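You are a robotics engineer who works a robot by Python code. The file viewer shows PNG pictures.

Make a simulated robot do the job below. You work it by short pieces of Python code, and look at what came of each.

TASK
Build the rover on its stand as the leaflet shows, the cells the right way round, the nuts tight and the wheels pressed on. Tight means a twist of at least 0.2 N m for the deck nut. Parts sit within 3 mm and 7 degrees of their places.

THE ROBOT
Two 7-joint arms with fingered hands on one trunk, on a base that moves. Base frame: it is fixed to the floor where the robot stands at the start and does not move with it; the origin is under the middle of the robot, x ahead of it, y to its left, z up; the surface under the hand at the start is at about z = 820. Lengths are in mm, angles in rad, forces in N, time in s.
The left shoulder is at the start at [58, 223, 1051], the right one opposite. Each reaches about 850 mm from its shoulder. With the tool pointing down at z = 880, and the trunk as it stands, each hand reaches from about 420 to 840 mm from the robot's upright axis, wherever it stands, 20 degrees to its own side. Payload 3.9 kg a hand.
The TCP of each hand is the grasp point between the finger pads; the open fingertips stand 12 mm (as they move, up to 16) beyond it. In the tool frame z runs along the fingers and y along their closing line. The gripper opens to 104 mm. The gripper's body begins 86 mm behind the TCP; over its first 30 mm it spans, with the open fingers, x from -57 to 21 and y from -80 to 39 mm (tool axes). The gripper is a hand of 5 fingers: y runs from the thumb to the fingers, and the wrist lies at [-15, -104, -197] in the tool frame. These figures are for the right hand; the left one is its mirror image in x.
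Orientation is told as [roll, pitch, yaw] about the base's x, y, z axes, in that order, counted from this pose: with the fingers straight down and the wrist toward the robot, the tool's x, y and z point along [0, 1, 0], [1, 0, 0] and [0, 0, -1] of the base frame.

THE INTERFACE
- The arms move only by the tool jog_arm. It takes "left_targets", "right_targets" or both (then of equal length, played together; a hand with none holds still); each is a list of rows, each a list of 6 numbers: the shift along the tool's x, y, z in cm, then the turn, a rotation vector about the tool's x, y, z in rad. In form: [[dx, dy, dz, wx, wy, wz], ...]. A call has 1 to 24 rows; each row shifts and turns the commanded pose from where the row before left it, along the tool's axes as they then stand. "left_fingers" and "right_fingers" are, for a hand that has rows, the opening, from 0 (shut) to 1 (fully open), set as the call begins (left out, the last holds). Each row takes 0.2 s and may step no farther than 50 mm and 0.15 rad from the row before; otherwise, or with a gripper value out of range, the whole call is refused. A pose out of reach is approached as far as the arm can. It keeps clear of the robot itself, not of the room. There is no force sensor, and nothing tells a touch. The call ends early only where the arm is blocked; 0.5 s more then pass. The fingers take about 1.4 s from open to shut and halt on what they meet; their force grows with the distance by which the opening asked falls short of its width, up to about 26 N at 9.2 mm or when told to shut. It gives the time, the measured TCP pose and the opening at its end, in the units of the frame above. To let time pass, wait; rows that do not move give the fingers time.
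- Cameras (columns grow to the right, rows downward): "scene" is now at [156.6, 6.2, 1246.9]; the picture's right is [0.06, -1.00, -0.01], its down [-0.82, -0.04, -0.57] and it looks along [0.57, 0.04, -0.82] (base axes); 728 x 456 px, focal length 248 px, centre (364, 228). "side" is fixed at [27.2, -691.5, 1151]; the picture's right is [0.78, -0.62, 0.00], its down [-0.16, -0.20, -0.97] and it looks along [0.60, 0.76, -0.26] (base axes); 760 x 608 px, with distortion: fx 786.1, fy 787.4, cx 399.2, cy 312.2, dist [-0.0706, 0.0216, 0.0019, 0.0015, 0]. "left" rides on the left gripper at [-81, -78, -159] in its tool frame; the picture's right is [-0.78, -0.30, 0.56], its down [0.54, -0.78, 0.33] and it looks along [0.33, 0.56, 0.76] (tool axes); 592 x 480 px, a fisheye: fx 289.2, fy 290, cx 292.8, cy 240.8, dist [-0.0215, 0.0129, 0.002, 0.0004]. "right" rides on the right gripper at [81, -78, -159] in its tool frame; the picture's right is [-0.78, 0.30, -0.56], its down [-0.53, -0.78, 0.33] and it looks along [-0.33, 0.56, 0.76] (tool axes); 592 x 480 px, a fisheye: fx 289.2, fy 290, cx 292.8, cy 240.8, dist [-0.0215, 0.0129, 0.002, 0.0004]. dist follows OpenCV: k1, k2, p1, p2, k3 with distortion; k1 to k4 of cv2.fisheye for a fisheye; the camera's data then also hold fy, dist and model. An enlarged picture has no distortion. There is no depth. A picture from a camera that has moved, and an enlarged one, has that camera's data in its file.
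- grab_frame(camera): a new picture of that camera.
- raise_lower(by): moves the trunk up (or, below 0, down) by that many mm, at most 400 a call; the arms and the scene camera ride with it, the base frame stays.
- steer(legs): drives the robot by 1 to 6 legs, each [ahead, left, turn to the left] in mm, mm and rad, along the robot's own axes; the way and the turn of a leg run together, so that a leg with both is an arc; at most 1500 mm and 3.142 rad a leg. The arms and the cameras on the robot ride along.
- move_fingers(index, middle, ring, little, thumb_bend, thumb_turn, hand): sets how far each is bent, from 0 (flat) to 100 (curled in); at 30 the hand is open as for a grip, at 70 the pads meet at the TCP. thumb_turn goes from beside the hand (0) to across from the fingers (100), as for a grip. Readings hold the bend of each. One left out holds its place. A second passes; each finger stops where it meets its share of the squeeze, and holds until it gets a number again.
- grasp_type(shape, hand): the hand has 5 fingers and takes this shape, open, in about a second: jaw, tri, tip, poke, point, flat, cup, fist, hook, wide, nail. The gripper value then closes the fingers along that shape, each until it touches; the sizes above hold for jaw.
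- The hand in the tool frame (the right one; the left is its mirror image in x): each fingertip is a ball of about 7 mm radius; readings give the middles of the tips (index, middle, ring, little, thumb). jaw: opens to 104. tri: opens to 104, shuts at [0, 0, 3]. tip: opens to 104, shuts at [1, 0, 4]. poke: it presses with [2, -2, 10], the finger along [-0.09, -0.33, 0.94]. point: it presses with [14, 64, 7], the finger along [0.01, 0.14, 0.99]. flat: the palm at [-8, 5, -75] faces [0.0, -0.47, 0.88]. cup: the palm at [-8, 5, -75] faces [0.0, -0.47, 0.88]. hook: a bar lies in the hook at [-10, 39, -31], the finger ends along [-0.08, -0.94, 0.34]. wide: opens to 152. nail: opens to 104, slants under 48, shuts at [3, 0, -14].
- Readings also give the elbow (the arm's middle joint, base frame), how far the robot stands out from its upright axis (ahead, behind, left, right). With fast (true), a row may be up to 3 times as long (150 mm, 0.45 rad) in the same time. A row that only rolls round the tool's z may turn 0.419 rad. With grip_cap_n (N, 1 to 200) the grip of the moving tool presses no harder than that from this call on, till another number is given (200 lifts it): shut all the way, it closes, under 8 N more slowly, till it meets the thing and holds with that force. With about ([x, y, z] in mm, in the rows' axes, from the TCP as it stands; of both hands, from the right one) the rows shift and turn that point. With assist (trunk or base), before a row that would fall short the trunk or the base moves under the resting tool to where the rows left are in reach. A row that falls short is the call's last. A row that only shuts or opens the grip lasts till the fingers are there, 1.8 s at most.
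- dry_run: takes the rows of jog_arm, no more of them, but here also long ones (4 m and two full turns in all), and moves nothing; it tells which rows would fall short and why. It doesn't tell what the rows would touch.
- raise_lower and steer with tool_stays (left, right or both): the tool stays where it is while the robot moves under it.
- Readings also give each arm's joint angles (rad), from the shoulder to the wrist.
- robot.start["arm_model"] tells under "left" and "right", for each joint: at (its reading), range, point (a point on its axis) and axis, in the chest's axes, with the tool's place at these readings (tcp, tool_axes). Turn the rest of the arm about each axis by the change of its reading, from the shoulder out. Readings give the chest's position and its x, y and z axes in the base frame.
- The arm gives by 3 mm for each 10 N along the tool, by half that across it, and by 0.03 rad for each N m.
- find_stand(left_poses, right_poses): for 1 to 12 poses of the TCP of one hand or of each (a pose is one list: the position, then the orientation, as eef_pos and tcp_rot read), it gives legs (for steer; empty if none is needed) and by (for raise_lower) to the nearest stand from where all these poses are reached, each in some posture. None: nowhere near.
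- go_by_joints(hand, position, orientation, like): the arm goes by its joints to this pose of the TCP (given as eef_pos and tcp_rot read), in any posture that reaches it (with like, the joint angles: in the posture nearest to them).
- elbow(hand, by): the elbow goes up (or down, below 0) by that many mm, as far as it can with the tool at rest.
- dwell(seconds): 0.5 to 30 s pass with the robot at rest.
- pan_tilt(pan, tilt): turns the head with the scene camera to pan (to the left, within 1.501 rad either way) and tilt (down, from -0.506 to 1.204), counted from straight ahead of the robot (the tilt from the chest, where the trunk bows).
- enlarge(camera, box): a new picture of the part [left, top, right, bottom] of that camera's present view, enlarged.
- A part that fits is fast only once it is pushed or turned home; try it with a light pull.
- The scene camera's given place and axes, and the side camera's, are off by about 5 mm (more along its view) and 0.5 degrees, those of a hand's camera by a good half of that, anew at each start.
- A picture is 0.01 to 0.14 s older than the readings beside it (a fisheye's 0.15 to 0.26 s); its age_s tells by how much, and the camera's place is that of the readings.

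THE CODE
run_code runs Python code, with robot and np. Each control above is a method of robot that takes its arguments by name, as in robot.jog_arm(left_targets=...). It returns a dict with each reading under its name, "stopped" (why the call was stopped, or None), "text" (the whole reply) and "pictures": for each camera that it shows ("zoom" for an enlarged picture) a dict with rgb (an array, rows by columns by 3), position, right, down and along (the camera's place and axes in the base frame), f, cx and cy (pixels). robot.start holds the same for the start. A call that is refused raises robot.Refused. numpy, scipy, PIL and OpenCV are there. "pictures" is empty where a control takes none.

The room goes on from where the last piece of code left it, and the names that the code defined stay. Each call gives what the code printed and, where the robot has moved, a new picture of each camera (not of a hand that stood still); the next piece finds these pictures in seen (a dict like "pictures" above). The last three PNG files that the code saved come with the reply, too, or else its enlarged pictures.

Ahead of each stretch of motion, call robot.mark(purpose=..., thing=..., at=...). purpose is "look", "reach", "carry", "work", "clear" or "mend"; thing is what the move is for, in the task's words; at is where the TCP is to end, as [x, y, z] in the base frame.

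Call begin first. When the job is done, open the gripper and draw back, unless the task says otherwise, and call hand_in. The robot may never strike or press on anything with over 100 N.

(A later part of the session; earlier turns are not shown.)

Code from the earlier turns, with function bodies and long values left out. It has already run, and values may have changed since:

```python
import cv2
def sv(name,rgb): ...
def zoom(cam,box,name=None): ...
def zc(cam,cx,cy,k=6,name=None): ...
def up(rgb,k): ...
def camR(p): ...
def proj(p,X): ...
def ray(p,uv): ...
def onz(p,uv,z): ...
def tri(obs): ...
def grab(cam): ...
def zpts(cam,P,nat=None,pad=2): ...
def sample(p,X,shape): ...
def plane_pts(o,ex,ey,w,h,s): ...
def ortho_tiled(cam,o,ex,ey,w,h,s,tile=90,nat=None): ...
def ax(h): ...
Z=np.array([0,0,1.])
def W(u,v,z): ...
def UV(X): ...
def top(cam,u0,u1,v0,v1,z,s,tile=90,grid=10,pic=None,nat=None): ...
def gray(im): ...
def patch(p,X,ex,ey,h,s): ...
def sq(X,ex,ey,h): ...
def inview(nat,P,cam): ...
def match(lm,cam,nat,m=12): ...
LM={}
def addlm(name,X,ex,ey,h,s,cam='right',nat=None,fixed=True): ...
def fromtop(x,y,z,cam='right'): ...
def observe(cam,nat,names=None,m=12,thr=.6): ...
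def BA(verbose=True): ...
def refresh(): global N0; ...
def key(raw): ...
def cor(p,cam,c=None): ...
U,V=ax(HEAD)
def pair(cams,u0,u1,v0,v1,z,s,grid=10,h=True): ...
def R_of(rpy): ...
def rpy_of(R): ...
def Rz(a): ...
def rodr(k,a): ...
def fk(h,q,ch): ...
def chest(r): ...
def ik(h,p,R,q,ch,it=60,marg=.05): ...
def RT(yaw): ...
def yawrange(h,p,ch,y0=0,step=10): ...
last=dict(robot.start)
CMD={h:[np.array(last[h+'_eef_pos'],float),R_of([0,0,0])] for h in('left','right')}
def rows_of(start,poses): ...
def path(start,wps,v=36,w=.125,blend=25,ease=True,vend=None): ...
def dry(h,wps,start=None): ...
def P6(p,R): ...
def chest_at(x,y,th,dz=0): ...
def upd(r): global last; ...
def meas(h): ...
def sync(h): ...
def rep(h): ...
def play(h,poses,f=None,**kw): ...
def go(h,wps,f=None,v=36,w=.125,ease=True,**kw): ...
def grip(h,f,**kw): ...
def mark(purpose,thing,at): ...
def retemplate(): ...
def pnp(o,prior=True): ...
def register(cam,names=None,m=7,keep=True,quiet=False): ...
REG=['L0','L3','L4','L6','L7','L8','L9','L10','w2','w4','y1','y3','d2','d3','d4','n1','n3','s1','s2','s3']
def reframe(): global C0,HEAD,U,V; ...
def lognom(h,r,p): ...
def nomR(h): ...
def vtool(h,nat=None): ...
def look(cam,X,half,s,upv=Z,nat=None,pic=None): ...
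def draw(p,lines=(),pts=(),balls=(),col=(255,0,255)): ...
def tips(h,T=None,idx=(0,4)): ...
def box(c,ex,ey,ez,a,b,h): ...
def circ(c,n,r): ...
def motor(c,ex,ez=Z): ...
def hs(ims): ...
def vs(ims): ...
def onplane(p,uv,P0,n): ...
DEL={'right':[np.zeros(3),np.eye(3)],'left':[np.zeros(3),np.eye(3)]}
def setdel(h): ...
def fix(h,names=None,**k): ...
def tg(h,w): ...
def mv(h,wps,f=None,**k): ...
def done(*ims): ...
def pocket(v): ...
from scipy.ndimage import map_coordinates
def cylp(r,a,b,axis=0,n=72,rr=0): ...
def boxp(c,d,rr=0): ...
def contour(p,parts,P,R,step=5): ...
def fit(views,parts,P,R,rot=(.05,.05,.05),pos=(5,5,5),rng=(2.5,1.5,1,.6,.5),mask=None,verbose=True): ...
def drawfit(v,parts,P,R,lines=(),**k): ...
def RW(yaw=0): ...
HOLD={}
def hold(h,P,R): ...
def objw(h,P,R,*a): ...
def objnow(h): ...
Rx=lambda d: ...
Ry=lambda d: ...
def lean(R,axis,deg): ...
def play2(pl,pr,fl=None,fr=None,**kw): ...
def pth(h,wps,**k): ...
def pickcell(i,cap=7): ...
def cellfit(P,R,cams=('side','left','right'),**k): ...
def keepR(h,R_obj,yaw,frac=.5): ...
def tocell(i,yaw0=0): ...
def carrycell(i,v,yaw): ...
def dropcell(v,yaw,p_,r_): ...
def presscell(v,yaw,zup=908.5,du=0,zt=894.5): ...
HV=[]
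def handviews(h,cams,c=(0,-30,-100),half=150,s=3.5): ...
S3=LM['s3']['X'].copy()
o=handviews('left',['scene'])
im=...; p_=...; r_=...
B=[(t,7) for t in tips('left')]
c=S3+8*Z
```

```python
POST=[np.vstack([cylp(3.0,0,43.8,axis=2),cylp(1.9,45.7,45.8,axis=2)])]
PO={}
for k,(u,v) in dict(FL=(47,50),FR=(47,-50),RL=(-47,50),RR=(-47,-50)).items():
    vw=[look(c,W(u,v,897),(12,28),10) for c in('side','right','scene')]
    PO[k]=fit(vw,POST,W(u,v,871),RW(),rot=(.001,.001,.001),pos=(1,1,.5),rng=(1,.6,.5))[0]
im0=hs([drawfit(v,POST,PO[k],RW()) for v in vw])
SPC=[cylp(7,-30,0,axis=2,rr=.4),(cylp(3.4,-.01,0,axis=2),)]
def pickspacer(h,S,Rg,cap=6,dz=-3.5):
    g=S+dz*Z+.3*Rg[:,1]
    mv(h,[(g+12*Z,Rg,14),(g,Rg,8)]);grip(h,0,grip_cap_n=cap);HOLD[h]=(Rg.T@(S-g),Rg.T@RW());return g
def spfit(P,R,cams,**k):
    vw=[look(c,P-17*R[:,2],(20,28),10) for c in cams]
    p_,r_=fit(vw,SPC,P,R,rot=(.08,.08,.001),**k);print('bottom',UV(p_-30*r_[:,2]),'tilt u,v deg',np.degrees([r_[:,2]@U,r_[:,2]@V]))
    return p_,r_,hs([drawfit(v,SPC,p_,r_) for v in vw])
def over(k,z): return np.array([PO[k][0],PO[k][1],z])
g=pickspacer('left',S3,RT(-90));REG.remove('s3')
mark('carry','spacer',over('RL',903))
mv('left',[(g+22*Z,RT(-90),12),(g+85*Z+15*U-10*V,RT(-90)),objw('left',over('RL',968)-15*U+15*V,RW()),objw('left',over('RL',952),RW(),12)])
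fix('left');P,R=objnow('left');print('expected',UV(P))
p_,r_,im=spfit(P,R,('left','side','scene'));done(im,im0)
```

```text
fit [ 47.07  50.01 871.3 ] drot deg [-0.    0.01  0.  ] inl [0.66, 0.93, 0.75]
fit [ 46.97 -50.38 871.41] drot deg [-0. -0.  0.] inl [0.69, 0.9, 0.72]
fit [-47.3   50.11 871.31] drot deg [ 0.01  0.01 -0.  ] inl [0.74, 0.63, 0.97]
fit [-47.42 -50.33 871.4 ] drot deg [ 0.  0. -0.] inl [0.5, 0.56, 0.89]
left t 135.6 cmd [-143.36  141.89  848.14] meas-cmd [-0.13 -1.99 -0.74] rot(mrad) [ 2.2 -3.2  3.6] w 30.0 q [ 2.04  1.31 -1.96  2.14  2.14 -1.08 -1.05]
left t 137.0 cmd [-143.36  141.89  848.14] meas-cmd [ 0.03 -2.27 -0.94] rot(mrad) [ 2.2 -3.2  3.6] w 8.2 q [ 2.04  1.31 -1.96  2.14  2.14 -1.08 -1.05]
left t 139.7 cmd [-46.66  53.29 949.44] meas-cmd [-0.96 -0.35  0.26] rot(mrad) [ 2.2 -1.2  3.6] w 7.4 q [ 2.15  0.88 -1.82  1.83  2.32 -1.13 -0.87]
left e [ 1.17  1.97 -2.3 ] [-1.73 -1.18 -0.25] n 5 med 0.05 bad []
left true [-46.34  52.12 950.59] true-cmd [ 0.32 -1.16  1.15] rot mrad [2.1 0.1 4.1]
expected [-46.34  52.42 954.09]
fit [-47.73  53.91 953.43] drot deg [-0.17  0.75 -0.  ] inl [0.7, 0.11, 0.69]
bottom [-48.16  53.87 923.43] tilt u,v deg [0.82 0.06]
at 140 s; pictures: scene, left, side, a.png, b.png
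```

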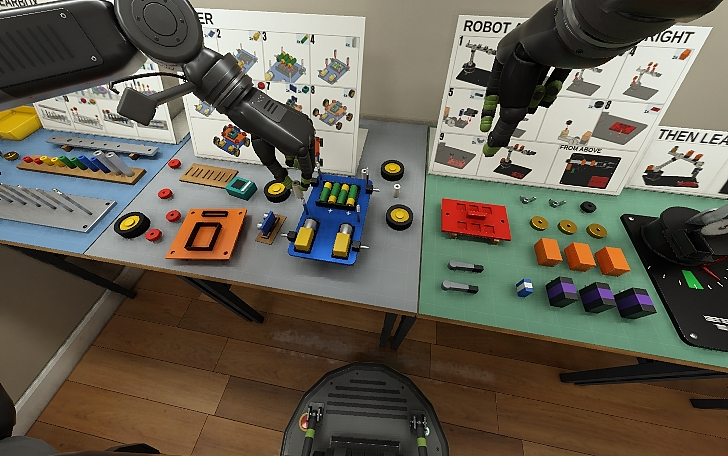

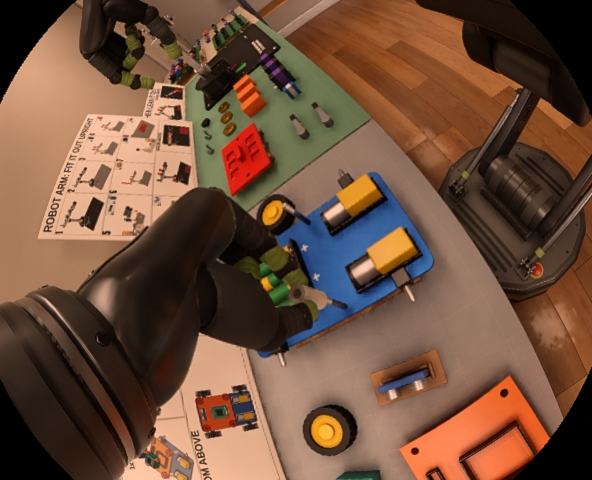

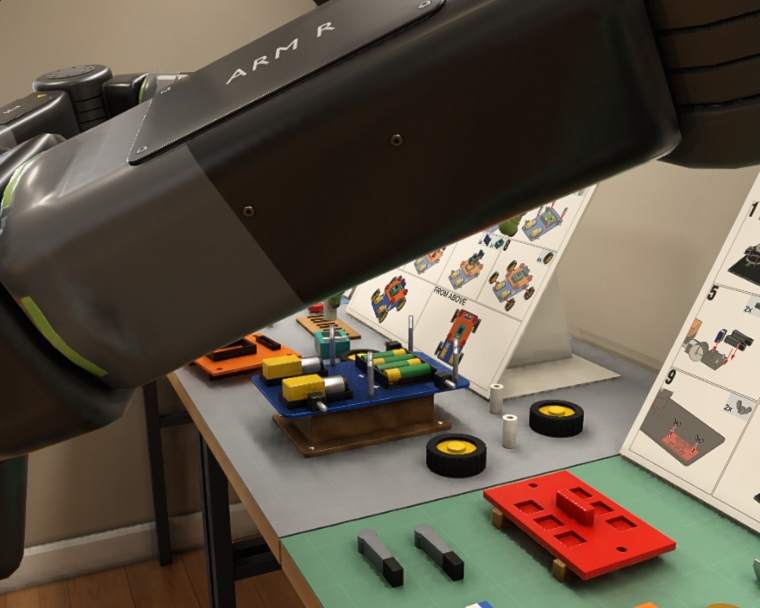

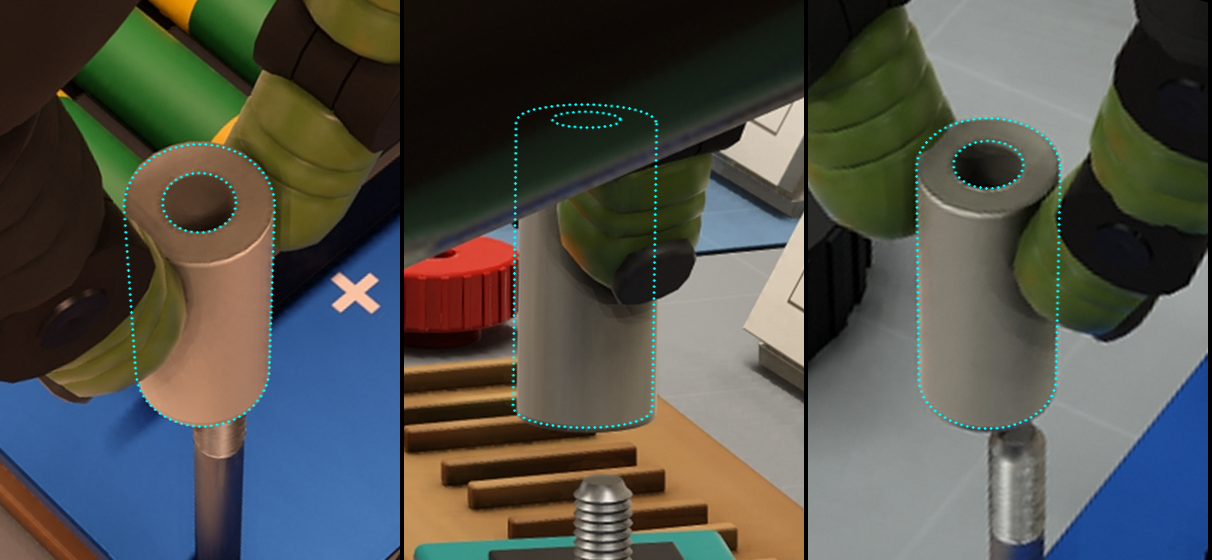

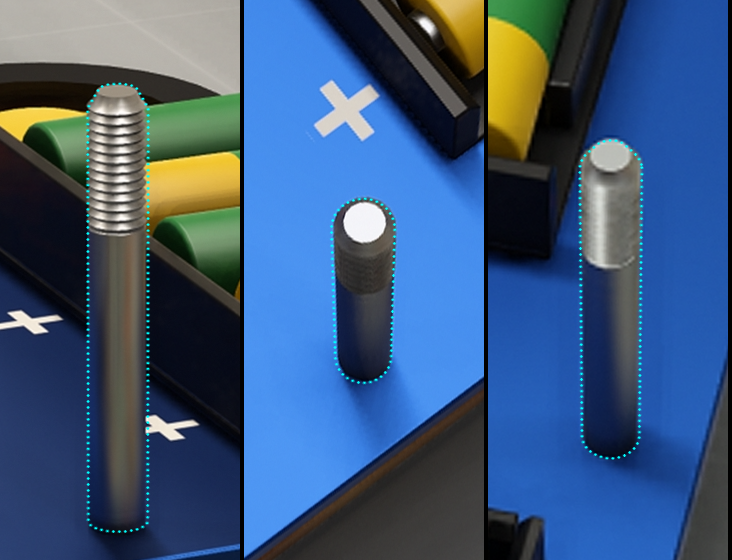

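```python
def upright(R):
    a=R[:,2];k=np.cross(a,Z);s=np.linalg.norm(k);return R if s<1e-6 else rodr(k/s,np.arcsin(s))@R
def spalign(h,k,p_,r_,cams,z=948.6):
    hold(h,p_,r_);mv(h,[objw(h,over(k,z),upright(r_),2.5)],w=.03)
    fix(h);P,R=objnow(h)
    if 'scene' in cams: register('scene',[n for n in REG if n[0]=='L'][:5]+['w2','w4','d2','d4'],keep=False,quiet=True)
    p_,r_,im=spfit(P,R,cams,rng=(1.5,1,.6));print('off',UV(p_-30*r_[:,2])-UV(over(k,917.1)));return p_,r_,im
p_,r_,im=spalign('left','RL',p_,r_,('left','side','scene'));done(im)
```

```text
in tool [-1.38 -1.79 -2.83]
left t 140.8 cmd [-46.2   49.49 944.63] meas-cmd [-1.57 -2.01  0.17] rot(mrad) [3.2 5.2 2.6] w 8.5 q [ 2.15  0.87 -1.82  1.84  2.31 -1.11 -0.86]
left e [-0.64  0.62 -0.84] [-2.62  0.54 -0.32] n 5 med 0.05 bad []
left true [-45.08  47.55 946.73] true-cmd [ 1.12 -1.94  2.1 ] rot mrad [2.6 5.  3.9]
fit [-46.28  48.44 948.58] drot deg [ 1.03  0.62 -0.  ] inl [0.7, 0.19, 0.71]
bottom [-46.75  49.   918.59] tilt u,v deg [ 0.9  -1.06]
off [ 0.55 -1.11  1.49]
at 141 s; pictures: scene, left, side, a.png
```

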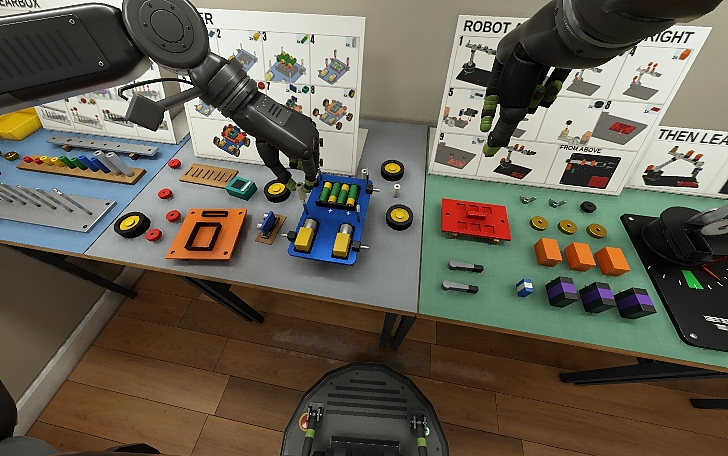

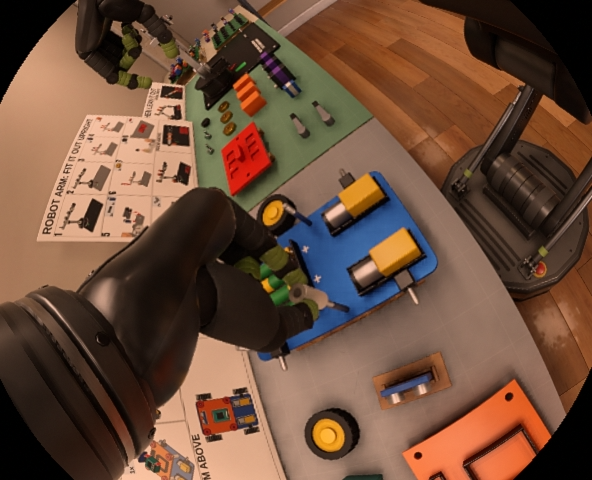

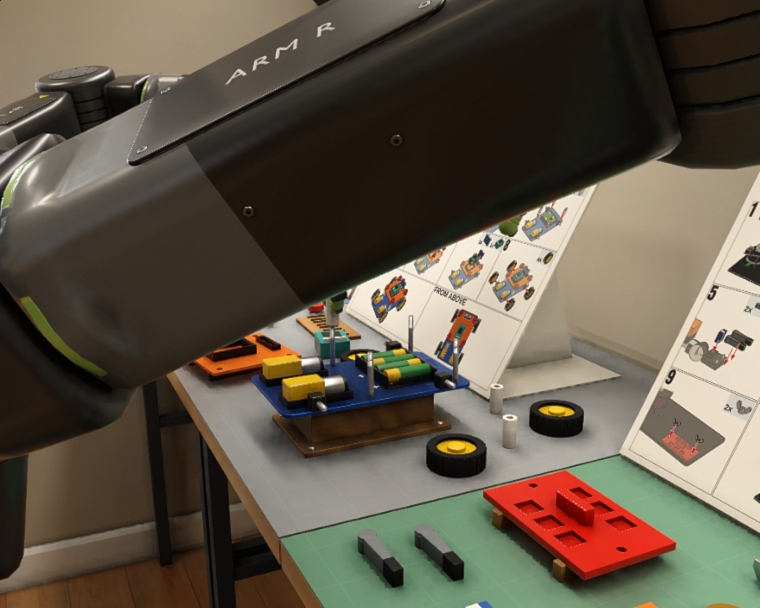

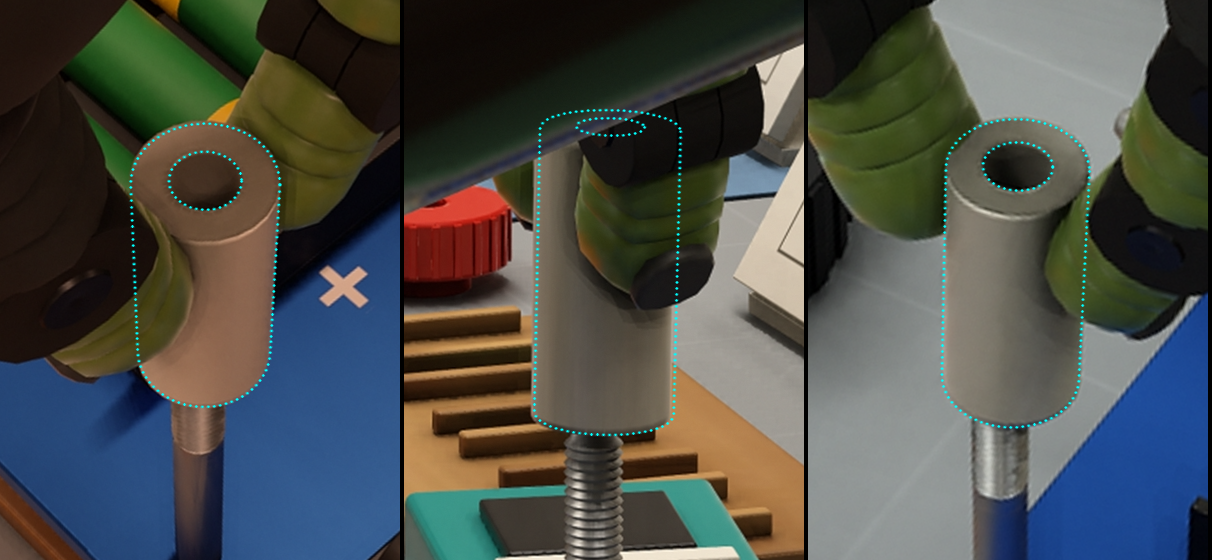

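```python
def spdown(h,k,p_,r_,cams,gain=.8,zend=906):
    hold(h,p_,r_);b=p_-30*r_[:,2];d=over(k,0)-b;d[2]=0;d*=gain;top_=p_+d
    end=over(k,zend)-(1-gain)/gain*d
    mv(h,[objw(h,np.r_[top_[:2],min(p_[2],948.0)],r_,1),objw(h,np.r_[top_[:2],943],r_,2.5),objw(h,np.r_[end[:2],934],upright(r_),5),objw(h,end,upright(r_),9)],w=.03)
    fix(h);P,R=objnow(h);print('expected',UV(P));return spfit(P,R,cams)
p_,r_,im=spdown('left','RL',p_,r_,('left','side'));done(im)
```

```text
in tool [-1.19 -0.9  -1.85]
left t 143.1 cmd [-47.09  50.9  902.09] meas-cmd [-1.49 -2.06 -0.59] rot(mrad) [ 1.7 -1.1  4.8] w 8.6 q [ 2.06  0.9  -1.86  1.89  2.24 -1.   -0.91]
left e [ 1.03 -1.24 -1.44] [-2.19  0.42  0.14] n 3 med 0.03 bad []
left true [-46.45  48.18 904.48] true-cmd [ 0.63 -2.72  2.4 ] rot mrad [0.  0.9 4.3]
expected [-47.69  49.11 906.29]
fit [-47.85  49.93 906.76] drot deg [ 0.07 -0.16 -0.  ] inl [0.54, 0.54]
bottom [-47.64  49.89 876.76] tilt u,v deg [-0.4   0.08]
at 143 s; pictures: scene, left, side, a.png
```

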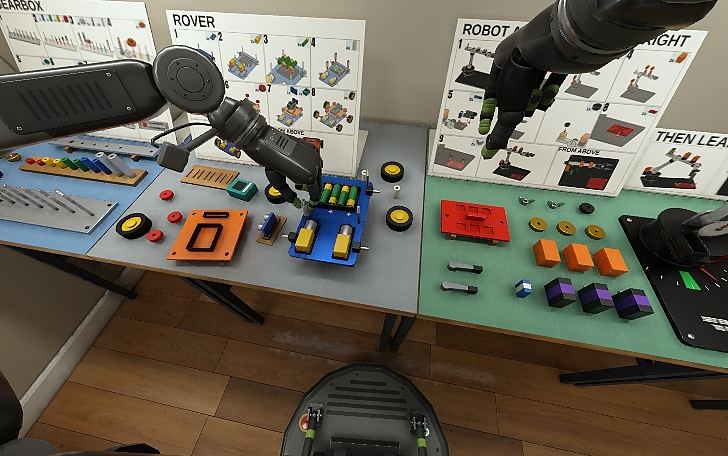

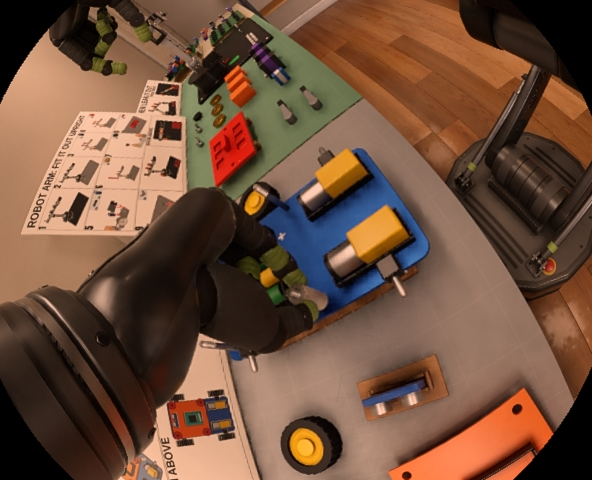

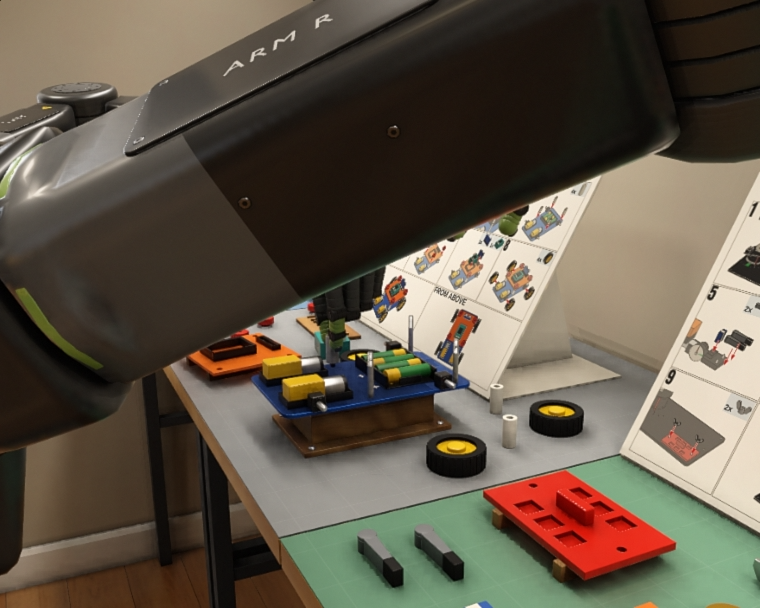

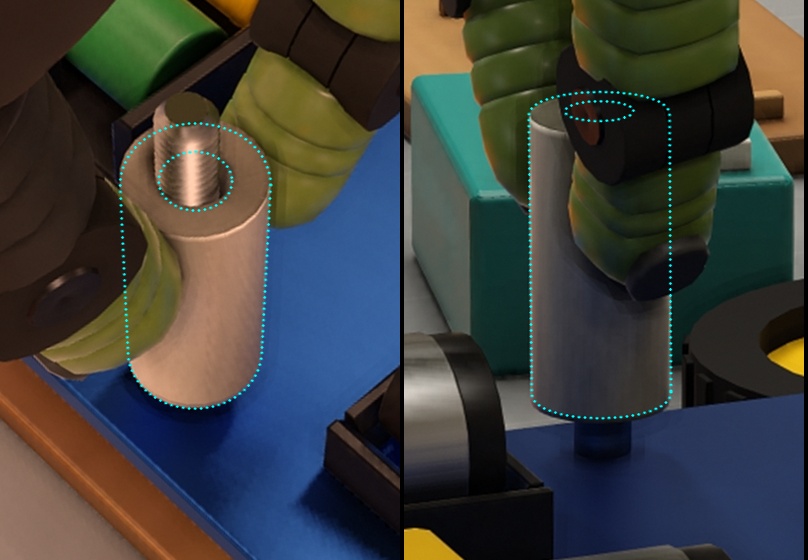

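```python
go('left',[(CMD['left'][0]-3*Z,CMD['left'][1])],v=3)
grip('left',.28);fix('left')
p_,r_,im=spfit(over('RL',901.2),RW(),('left','side'));done(im)
```

```text
left t 143.8 cmd [-47.09  50.9  899.09] meas-cmd [-0.61 -1.87  0.81] rot(mrad) [ 1.7 -1.1  4.8] w 8.6 q [ 2.05  0.9  -1.86  1.89  2.23 -1.   -0.91]
left t 145.4 cmd [-47.09  50.9  899.09] meas-cmd [-0.7  -2.4   0.81] rot(mrad) [ 1.7 -1.1  4.8] w 28.0 q [ 2.05  0.9  -1.86  1.89  2.23 -1.   -0.91]
left e [ 2.34  0.38 -1.7 ] [-1.81 -0.22  1.76] n 3 med 0.07 bad []
left true [-46.1   47.37 899.8 ] true-cmd [ 0.99 -3.53  0.71] rot mrad [1.2 0.6 4.6]
fit [-47.58  49.85 901.22] drot deg [-0.13  0.    0.  ] inl [0.83, 0.64]
bottom [-47.58  49.78 871.22] tilt u,v deg [0.   0.13]
at 145 s; pictures: scene, left, side, a.png
```

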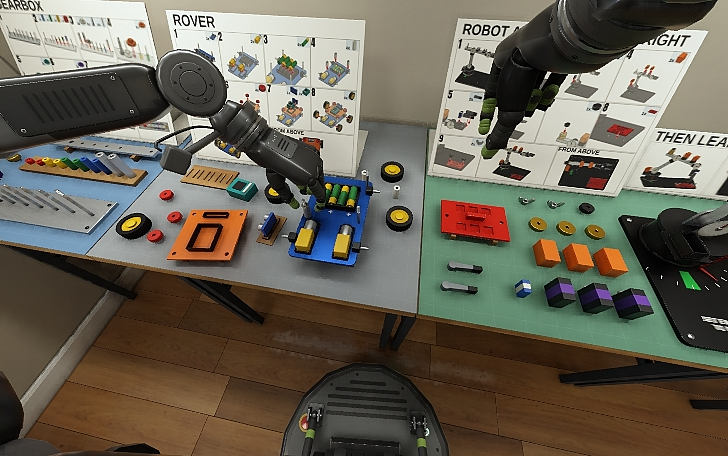

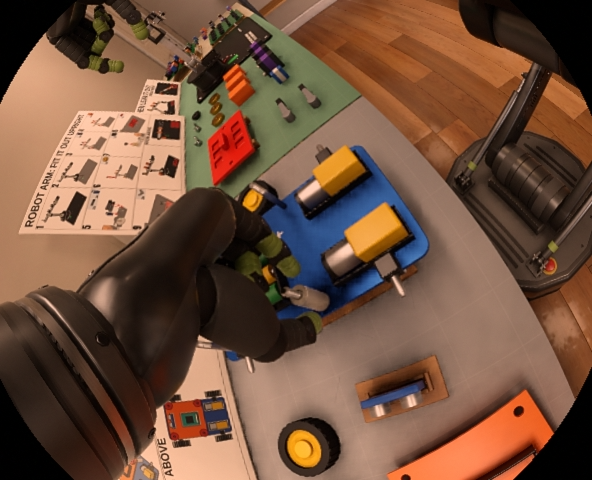

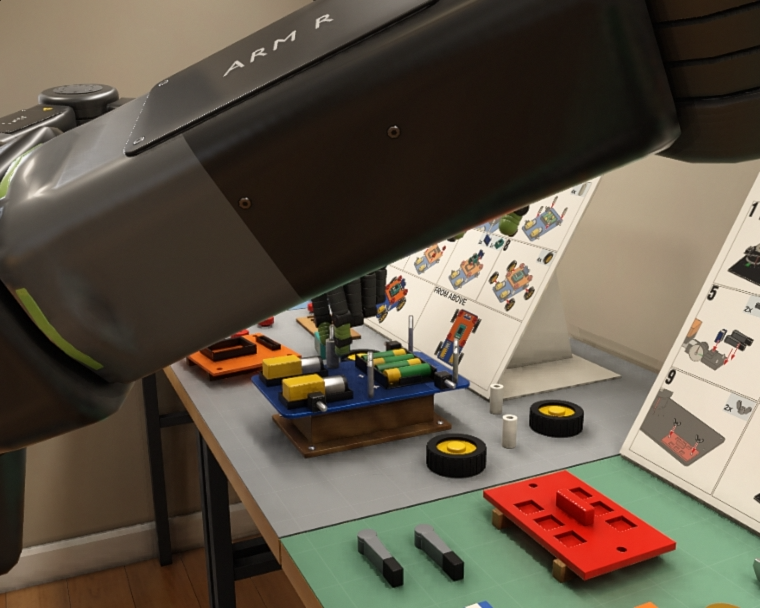

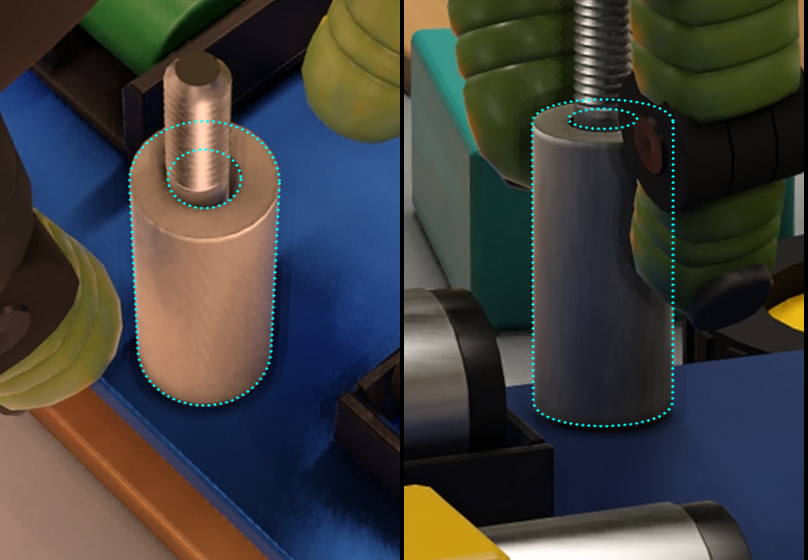

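```python
S2=LM['s2']['X'].copy();S1=LM['s1']['X'].copy();print(UV(S2),UV(S1))
mark('clear','spacer',W(-47,49,945))
mv('left',[(W(-46.5,48,940),RT(-90),16),(W(-50,110,985),RT(-75))])
mark('reach','spacer',S2-3.5*Z)
DEL['right']=[1.8*U-3.4*V+3.6*Z,np.eye(3)]
play2(pth('left',[(W(-60,235,1010),RT(-30))]),pth('right',[(S2+90*Z-10*V,RT(0)),(S2+25*Z,RT(0),20)]),fr=.28)
fix('right');register('left',[n for n in REG if n in LM],keep=False);register('scene',REG)
B=[(t,7) for t in tips('right')];c=S2+8*Z
done(hs([draw(look(k,c,(35,35),7),balls=B) for k in('side','right','scene')]))
```

```text
[  73.93 -111.72  850.72] [109.39 -32.97 850.73]
left t 147.2 cmd [-50.99 113.53 984.29] meas-cmd [-0.7  -1.83 -0.19] rot(mrad) [-4.3 -1.9 -0.2] w 28.0 q [ 2.27  1.05 -1.85  1.86  2.28 -1.16 -0.7 ]
left t 149.6 cmd [ -60.99  238.53 1009.29] meas-cmd [-0.31 -2.47  1.01] rot(mrad) [-1.2 -1.5 -0.6] w 28.0 q [ 2.5   1.36 -1.92  1.96  1.89 -1.24 -0.03]
right t 149.6 cmd [  72.13 -108.32  872.12] meas-cmd [ 0.81 -3.75  2.78] rot(mrad) [-1.  -1.   8.2] w 29.3 q [ 1.9   0.43 -1.71  1.84  1.04 -1.45  1.58]
right e [ 1.02  0.53 -0.28] [ 1.49 -0.87 -1.16] n 5 med 0.09 bad []
right true [  76.1  -113.25  877.86] true-cmd [ 3.97 -4.93  5.74] rot mrad [ 1.5 -2.2  6.2]
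left e [-0.55 -0.45 -1.15] [-1.51 -1.41  0.1 ] n 14 med 0.055 bad []
scene e [-0.74 -0.78 -0.42] [ 0.93 -0.5   0.06] n 15 med 0.06 bad []
at 150 s; pictures: scene, right, left, side, a.png
```

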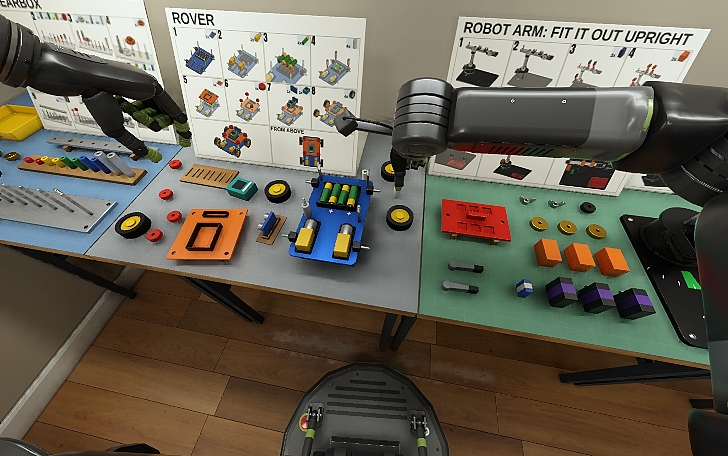

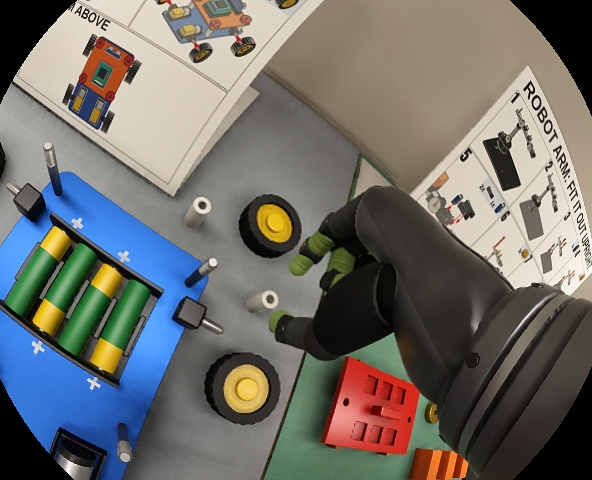

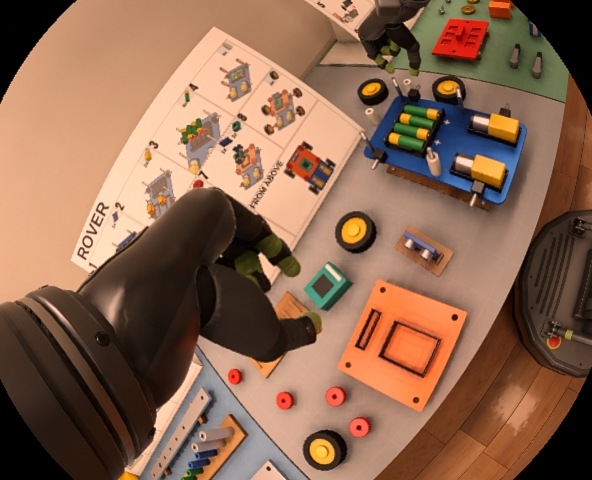

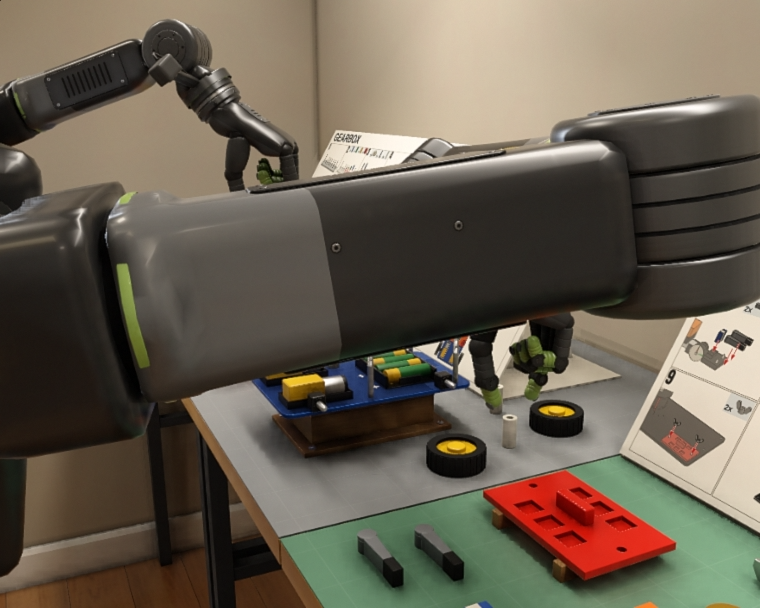

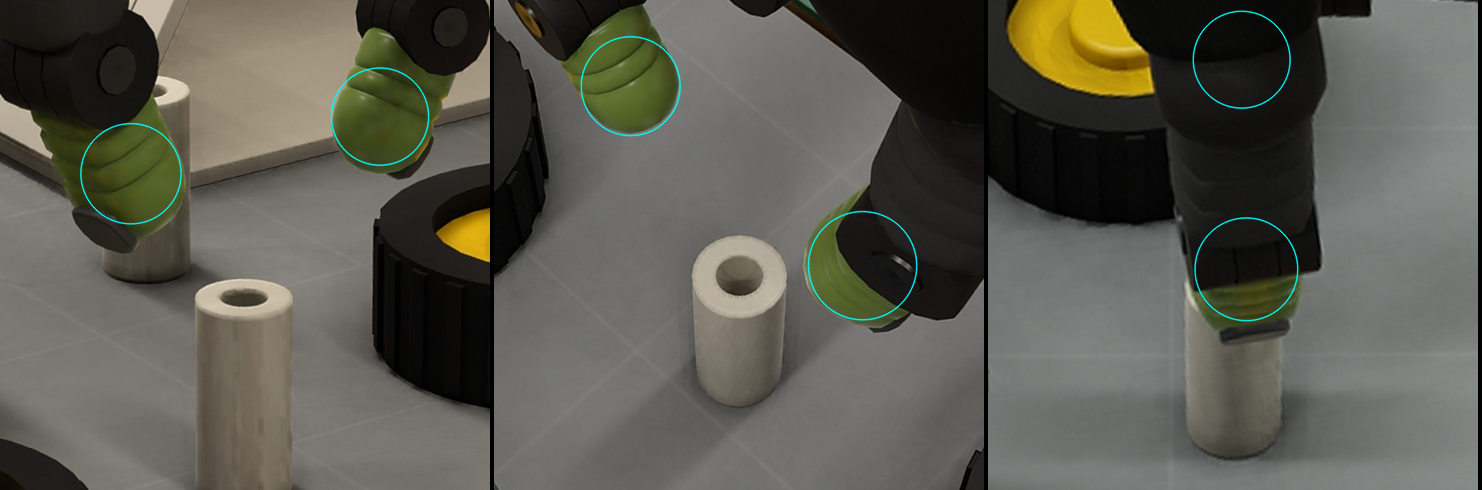

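```python
o=handviews('left',['side','scene'],s=3)
def pickspacer(h,S,Rg,cap=6,dz=-3.5):
    g=S+dz*Z+1.0*Rg[:,1]
    mv(h,[(g+12*Z,Rg,14),(g,Rg,8)]);grip(h,0,grip_cap_n=cap);HOLD[h]=(Rg.T@(S-g)+[0,-.5,0],Rg.T@RW());return g
DEL['right'][0]=3.2*U-4.4*V+5*Z
g=pickspacer('right',S2,RT(0));REG.remove('s2')
mark('carry','spacer',over('RR',903))
DEL['right'][0]=2.5*U-3.8*V+4.3*Z
mv('right',[(g+22*Z,RT(0),12),(g+85*Z-15*U,RT(0)),objw('right',over('RR',970)+20*U-20*V,RW()),objw('right',over('RR',952),RW(),12)])
fix('right');P,R=objnow('right');print('expected',UV(P));register('left',[n for n in REG if n in LM],keep=False)
p_,r_,im=spfit(P,R,('right','side','left'));done(im,hs([v['rgb'] for v in o]))
```

```text
right t 150.8 cmd [  71.73 -107.32  842.22] meas-cmd [-0.5  -4.91  2.68] rot(mrad) [ 1.5 -2.2  3.4] w 29.3 q [ 1.86  0.42 -1.75  1.85  0.99 -1.42  1.63]
right t 152.6 cmd [  71.73 -107.32  842.22] meas-cmd [-0.48 -5.01  2.58] rot(mrad) [ 1.5 -2.2  3.4] w 10.6 q [ 1.86  0.42 -1.75  1.85  0.99 -1.42  1.63]
right t 155.1 cmd [-48.42 -46.53 944.2 ] meas-cmd [-1.06 -3.02  1.3 ] rot(mrad) [ 1.5 -4.2  3.4] w 10.5 q [ 2.06  0.21 -1.58  2.01  1.28 -1.7   1.89]
right e [ 0.08 -1.77 -0.53] [ 1.07 -3.01 -0.08] n 9 med 0.06 bad []
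right true [-45.35 -51.37 949.12] true-cmd [ 3.07 -4.83  4.92] rot mrad [ 0.8 -1.   3.8]
expected [-46.85 -51.36 952.62]
left e [-0.36  0.37 -0.95] [-1.67 -0.97  0.35] n 13 med 0.05 bad []
fit [-45.82 -51.49 953.17] drot deg [ 0.53  2.5  -0.  ] inl [0.47, 0.25, 0.47]
bottom [-47.16 -51.23 923.21] tilt u,v deg [ 2.56 -0.49]
at 155 s; pictures: scene, right, side, a.png, b.png
```

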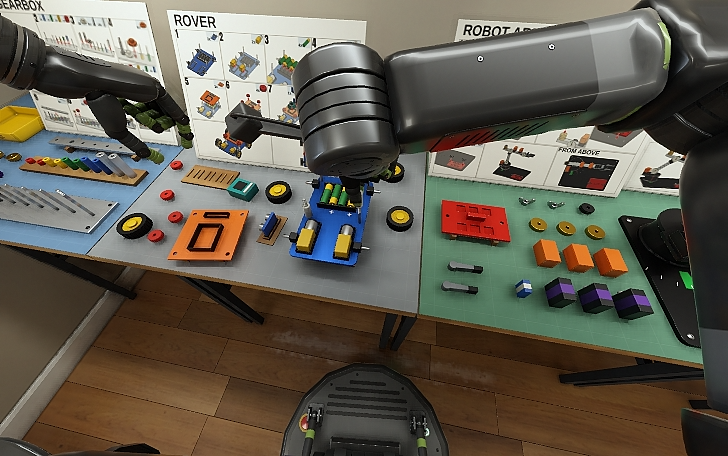

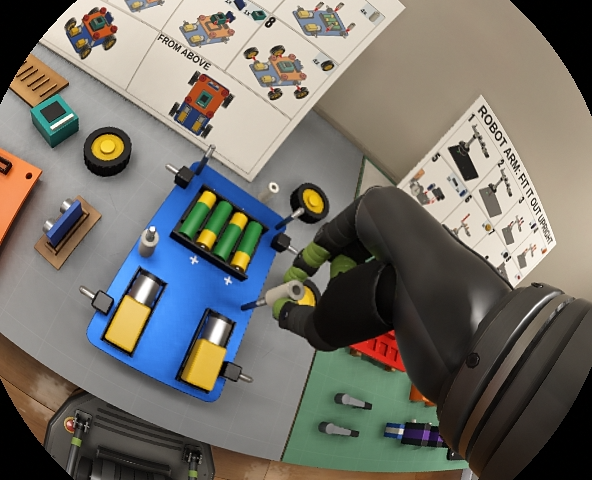

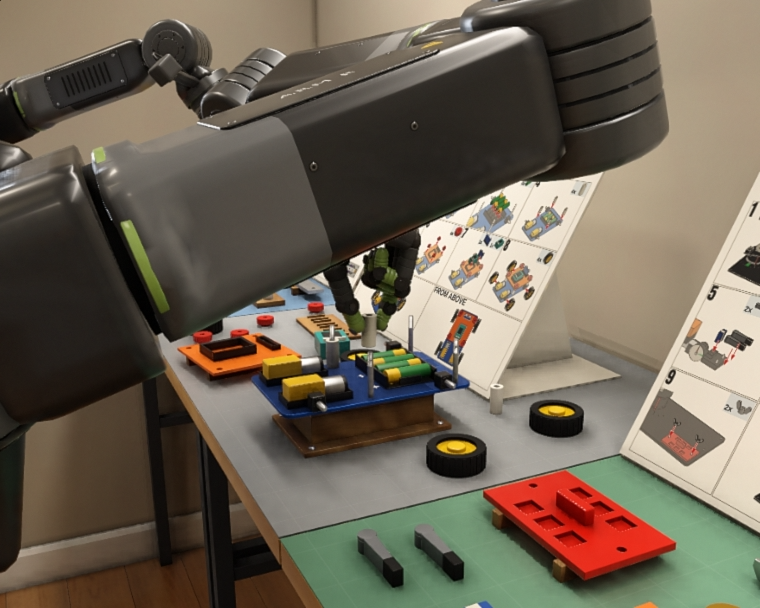

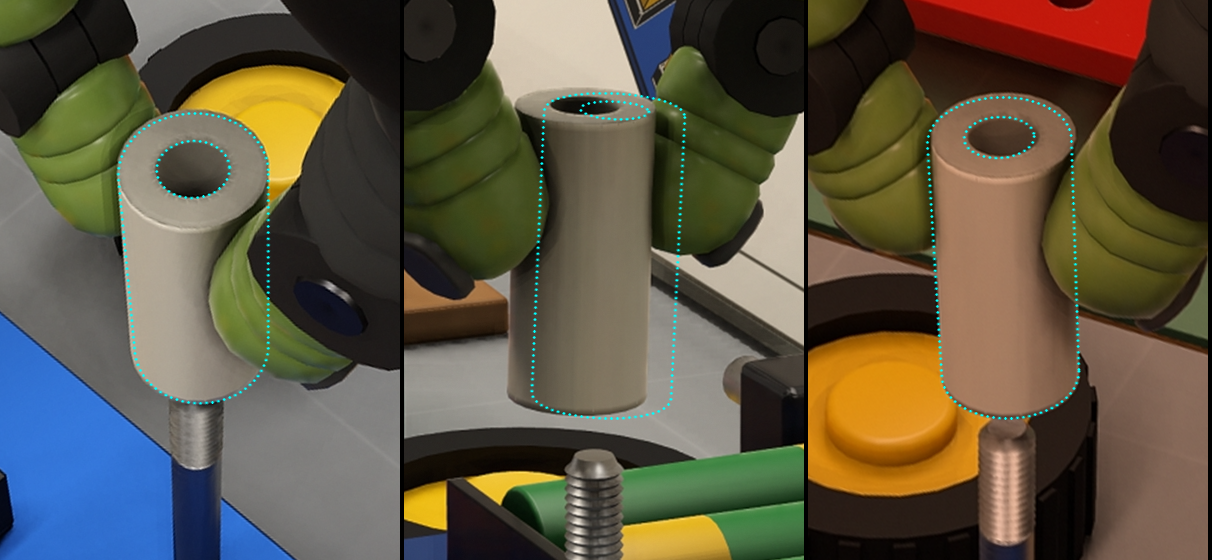

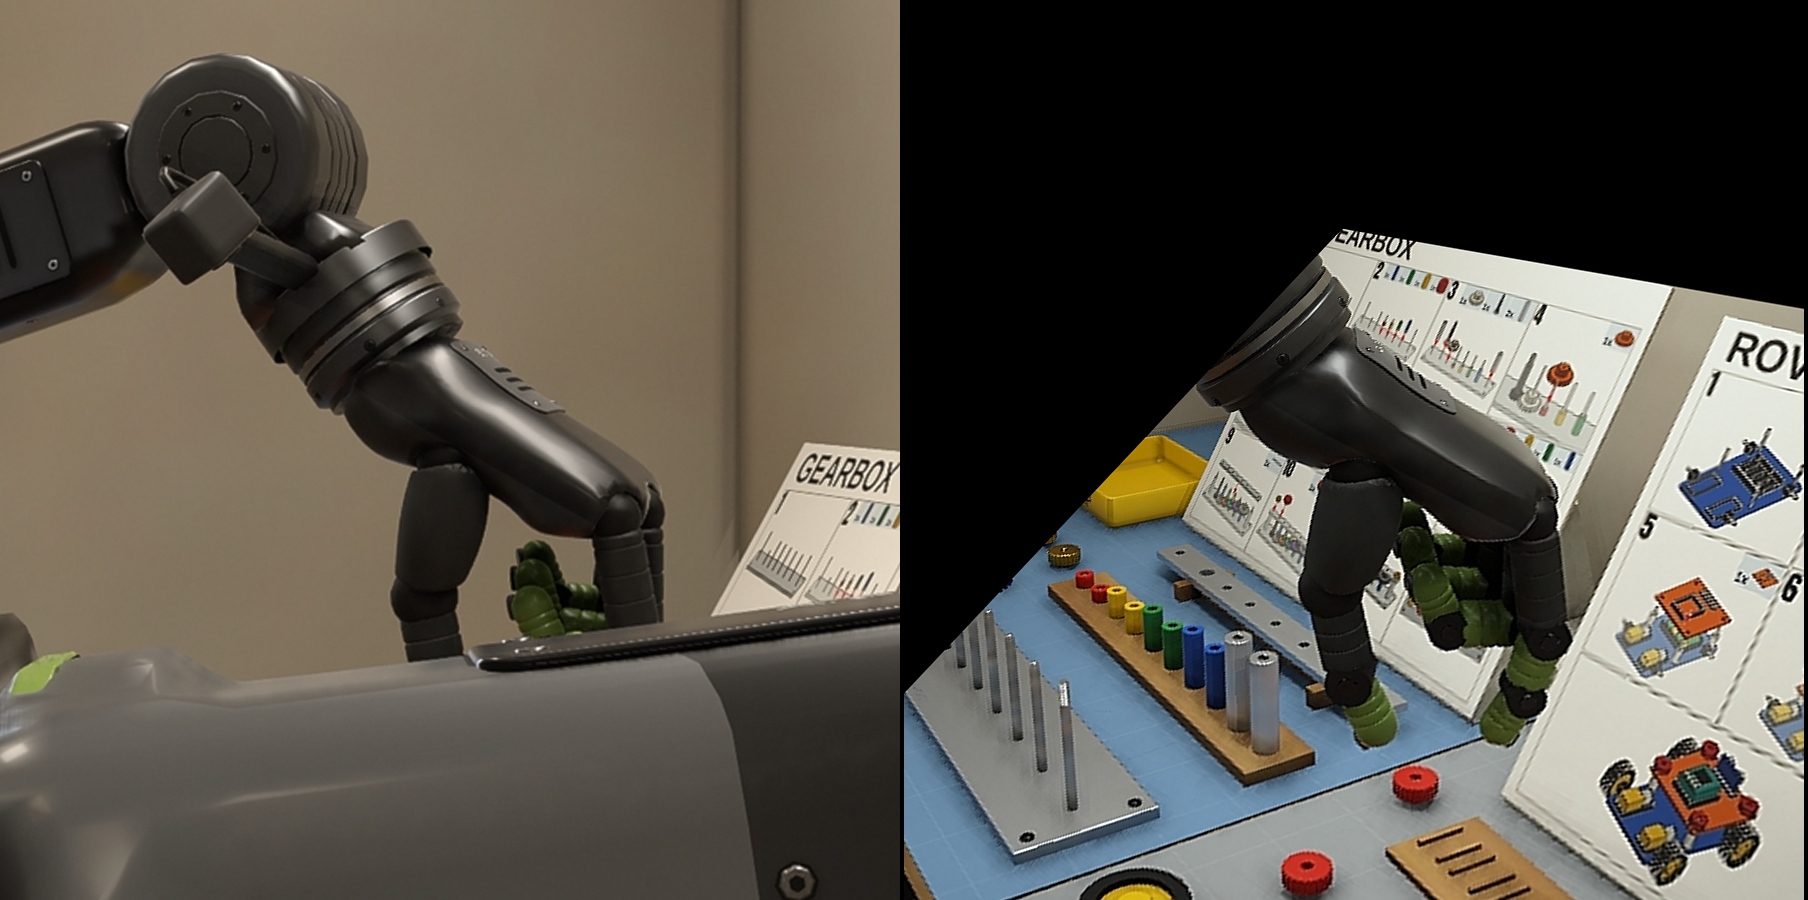

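```python
def score(views,parts,P,R):
    tot=[]
    for v in views:
        g=cv2.GaussianBlur(cv2.cvtColor(v['rgb'],cv2.COLOR_RGB2LAB).astype(np.float32),(0,0),1.5)
        Q,Nn,_=contour(v,parts,P,R);uv=proj(v,P+Q@R.T);S=uv[:,None]+np.array([-2.,2])[None,:,None]*Nn[:,None]
        I=np.stack([map_coordinates(g[...,c],[S[...,1],S[...,0]],order=1,mode='nearest') for c in range(3)],-1)
        tot.append(np.minimum(np.linalg.norm(I[:,1]-I[:,0],axis=1),20).mean())
    return sum(tot)
def mfit(views,parts,P,R,ds=(-6,-3,0,3,6),**k):
    p0,r0=fit(views[:1],parts,P,R,verbose=False,**{**k,'pos':(2,2,2)});a=p0-views[0]['position'];a/=np.linalg.norm(a);best=None
    for d in ds:
        p_,r_=fit(views,parts,p0+d*a,R,verbose=False,**k);s=score(views,parts,p_,r_)
        if best is None or s>best[0]: best=(s,p_,r_)
    return fit(views,parts,best[1],best[2],**{**k,'rng':(.6,.5)})
def spfit(P,R,cams,**k):
    vw=[look(c,P-17*R[:,2],(20,28),10) for c in cams]
    p_,r_=mfit(vw,SPC,P,R,rot=(.08,.08,.001),**k);print('bottom',UV(p_-30*r_[:,2]),'tilt u,v deg',np.degrees([r_[:,2]@U,r_[:,2]@V]))
    return p_,r_,hs([drawfit(v,SPC,p_,r_) for v in vw])
p_,r_,im=spfit(P,R,('right','side','left'));done(im)
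```

```text
fit [-45.88 -51.45 953.25] drot deg [-0.16 -0.06  0.  ] inl [0.48, 0.23, 0.48]
bottom [-47.21 -51.13 923.28] tilt u,v deg [ 2.54 -0.62]
at 155 s; pictures: a.png
```

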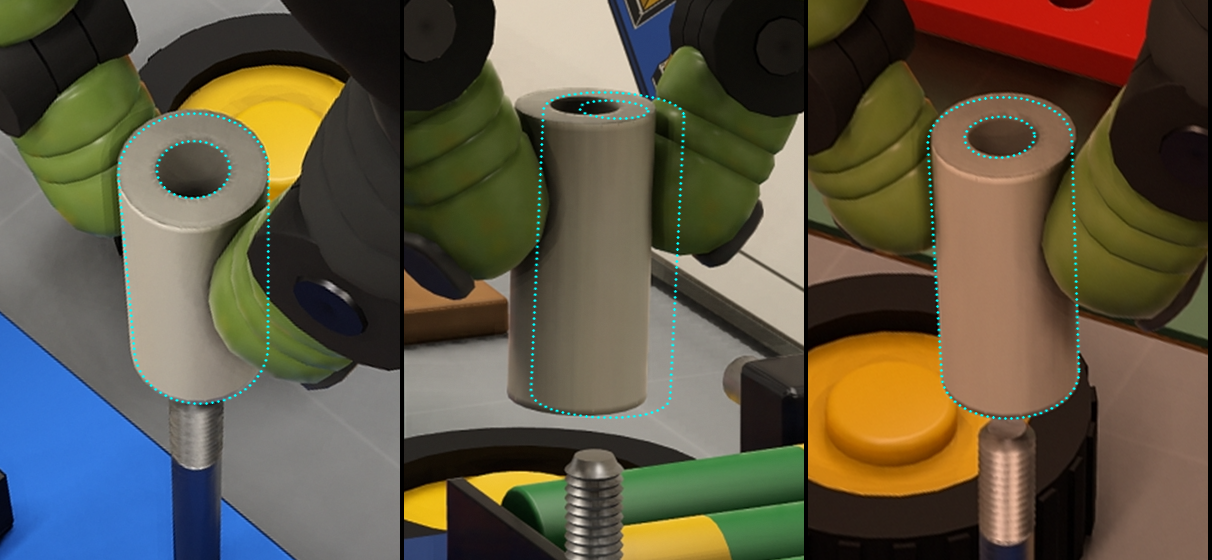

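```python
vw=[look(c,P-17*R[:,2],(20,28),10) for c in ('right','side','left')]
for nm,uvs in dict(bore=[(194,169),(181,106),(194,135)]).items():
    for idx in((0,1),(0,2),(1,2),(0,1,2)):
        X,e=tri([(vw[i],uvs[i]) for i in idx]);print(nm,idx,UV(X),e)
for v in vw: print(UV(v['position']),proj(v,over('RR',917.1)))
done(hs([draw(v,[circ(over('RR',917.1),Z,1.9)]) for v in vw]))
```

```text
bore (0, 1) [-47.59 -50.52 954.13] [1.06 1.06]
bore (0, 2) [-46.26 -51.24 953.74] [0.03 0.03]
bore (1, 2) [-47.53 -50.02 954.03] [0.96 0.96]
bore (0, 1, 2) [-47.27 -50.4  954.23] [0.8  1.35 0.61]
[-125.29   31.52 1107.93] [[197.06 384.23]]
[-338.26 -703.68 1149.54] [[190.81 453.94]]
[-169.09  206.17 1170.72] [[200.5  426.06]]
at 155 s; pictures: a.png
```

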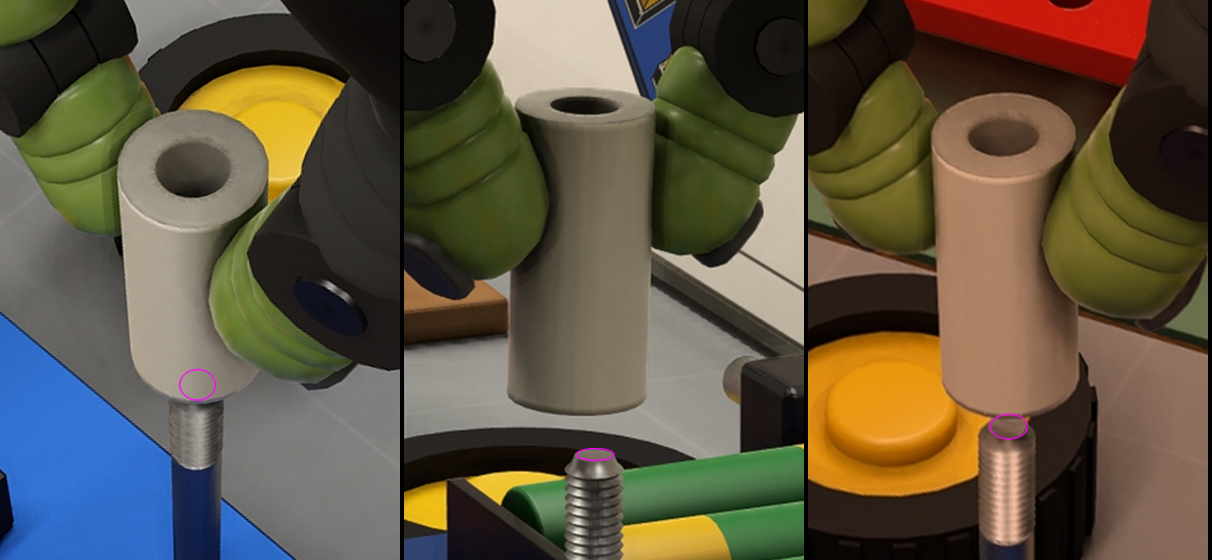

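```python
upd(robot.dwell(seconds=.5));rep('right')
fix('right');register('left',[n for n in REG if n in LM],keep=False)
p_,r_,im=spfit(P,R,('right','side','left'));done(im)
```

```text
right t 155.6 cmd [-48.42 -46.53 944.2 ] meas-cmd [-0.84 -3.08  1.3 ] rot(mrad) [ 1.5 -2.2  3.4] w 10.5 q [ 2.06  0.21 -1.58  2.01  1.28 -1.7   1.89]
right e [ 0.03 -1.99 -0.2 ] [-1.2  -1.19 -0.38] n 9 med 0.05 bad []
right true [-47.41 -50.49 947.48] true-cmd [ 1.02 -3.95  3.28] rot mrad [ 1.4 -0.5  4.3]
left e [-0.18 -0.06 -0.95] [-1.58 -1.11  0.11] n 13 med 0.05 bad []
fit [-48.56 -49.84 952.88] drot deg [ 0.01  0.   -0.  ] inl [0.58, 0.51, 0.63]
bottom [-49.6  -49.27 922.9 ] tilt u,v deg [ 2.   -1.09]
at 156 s; pictures: scene, side, a.png
```

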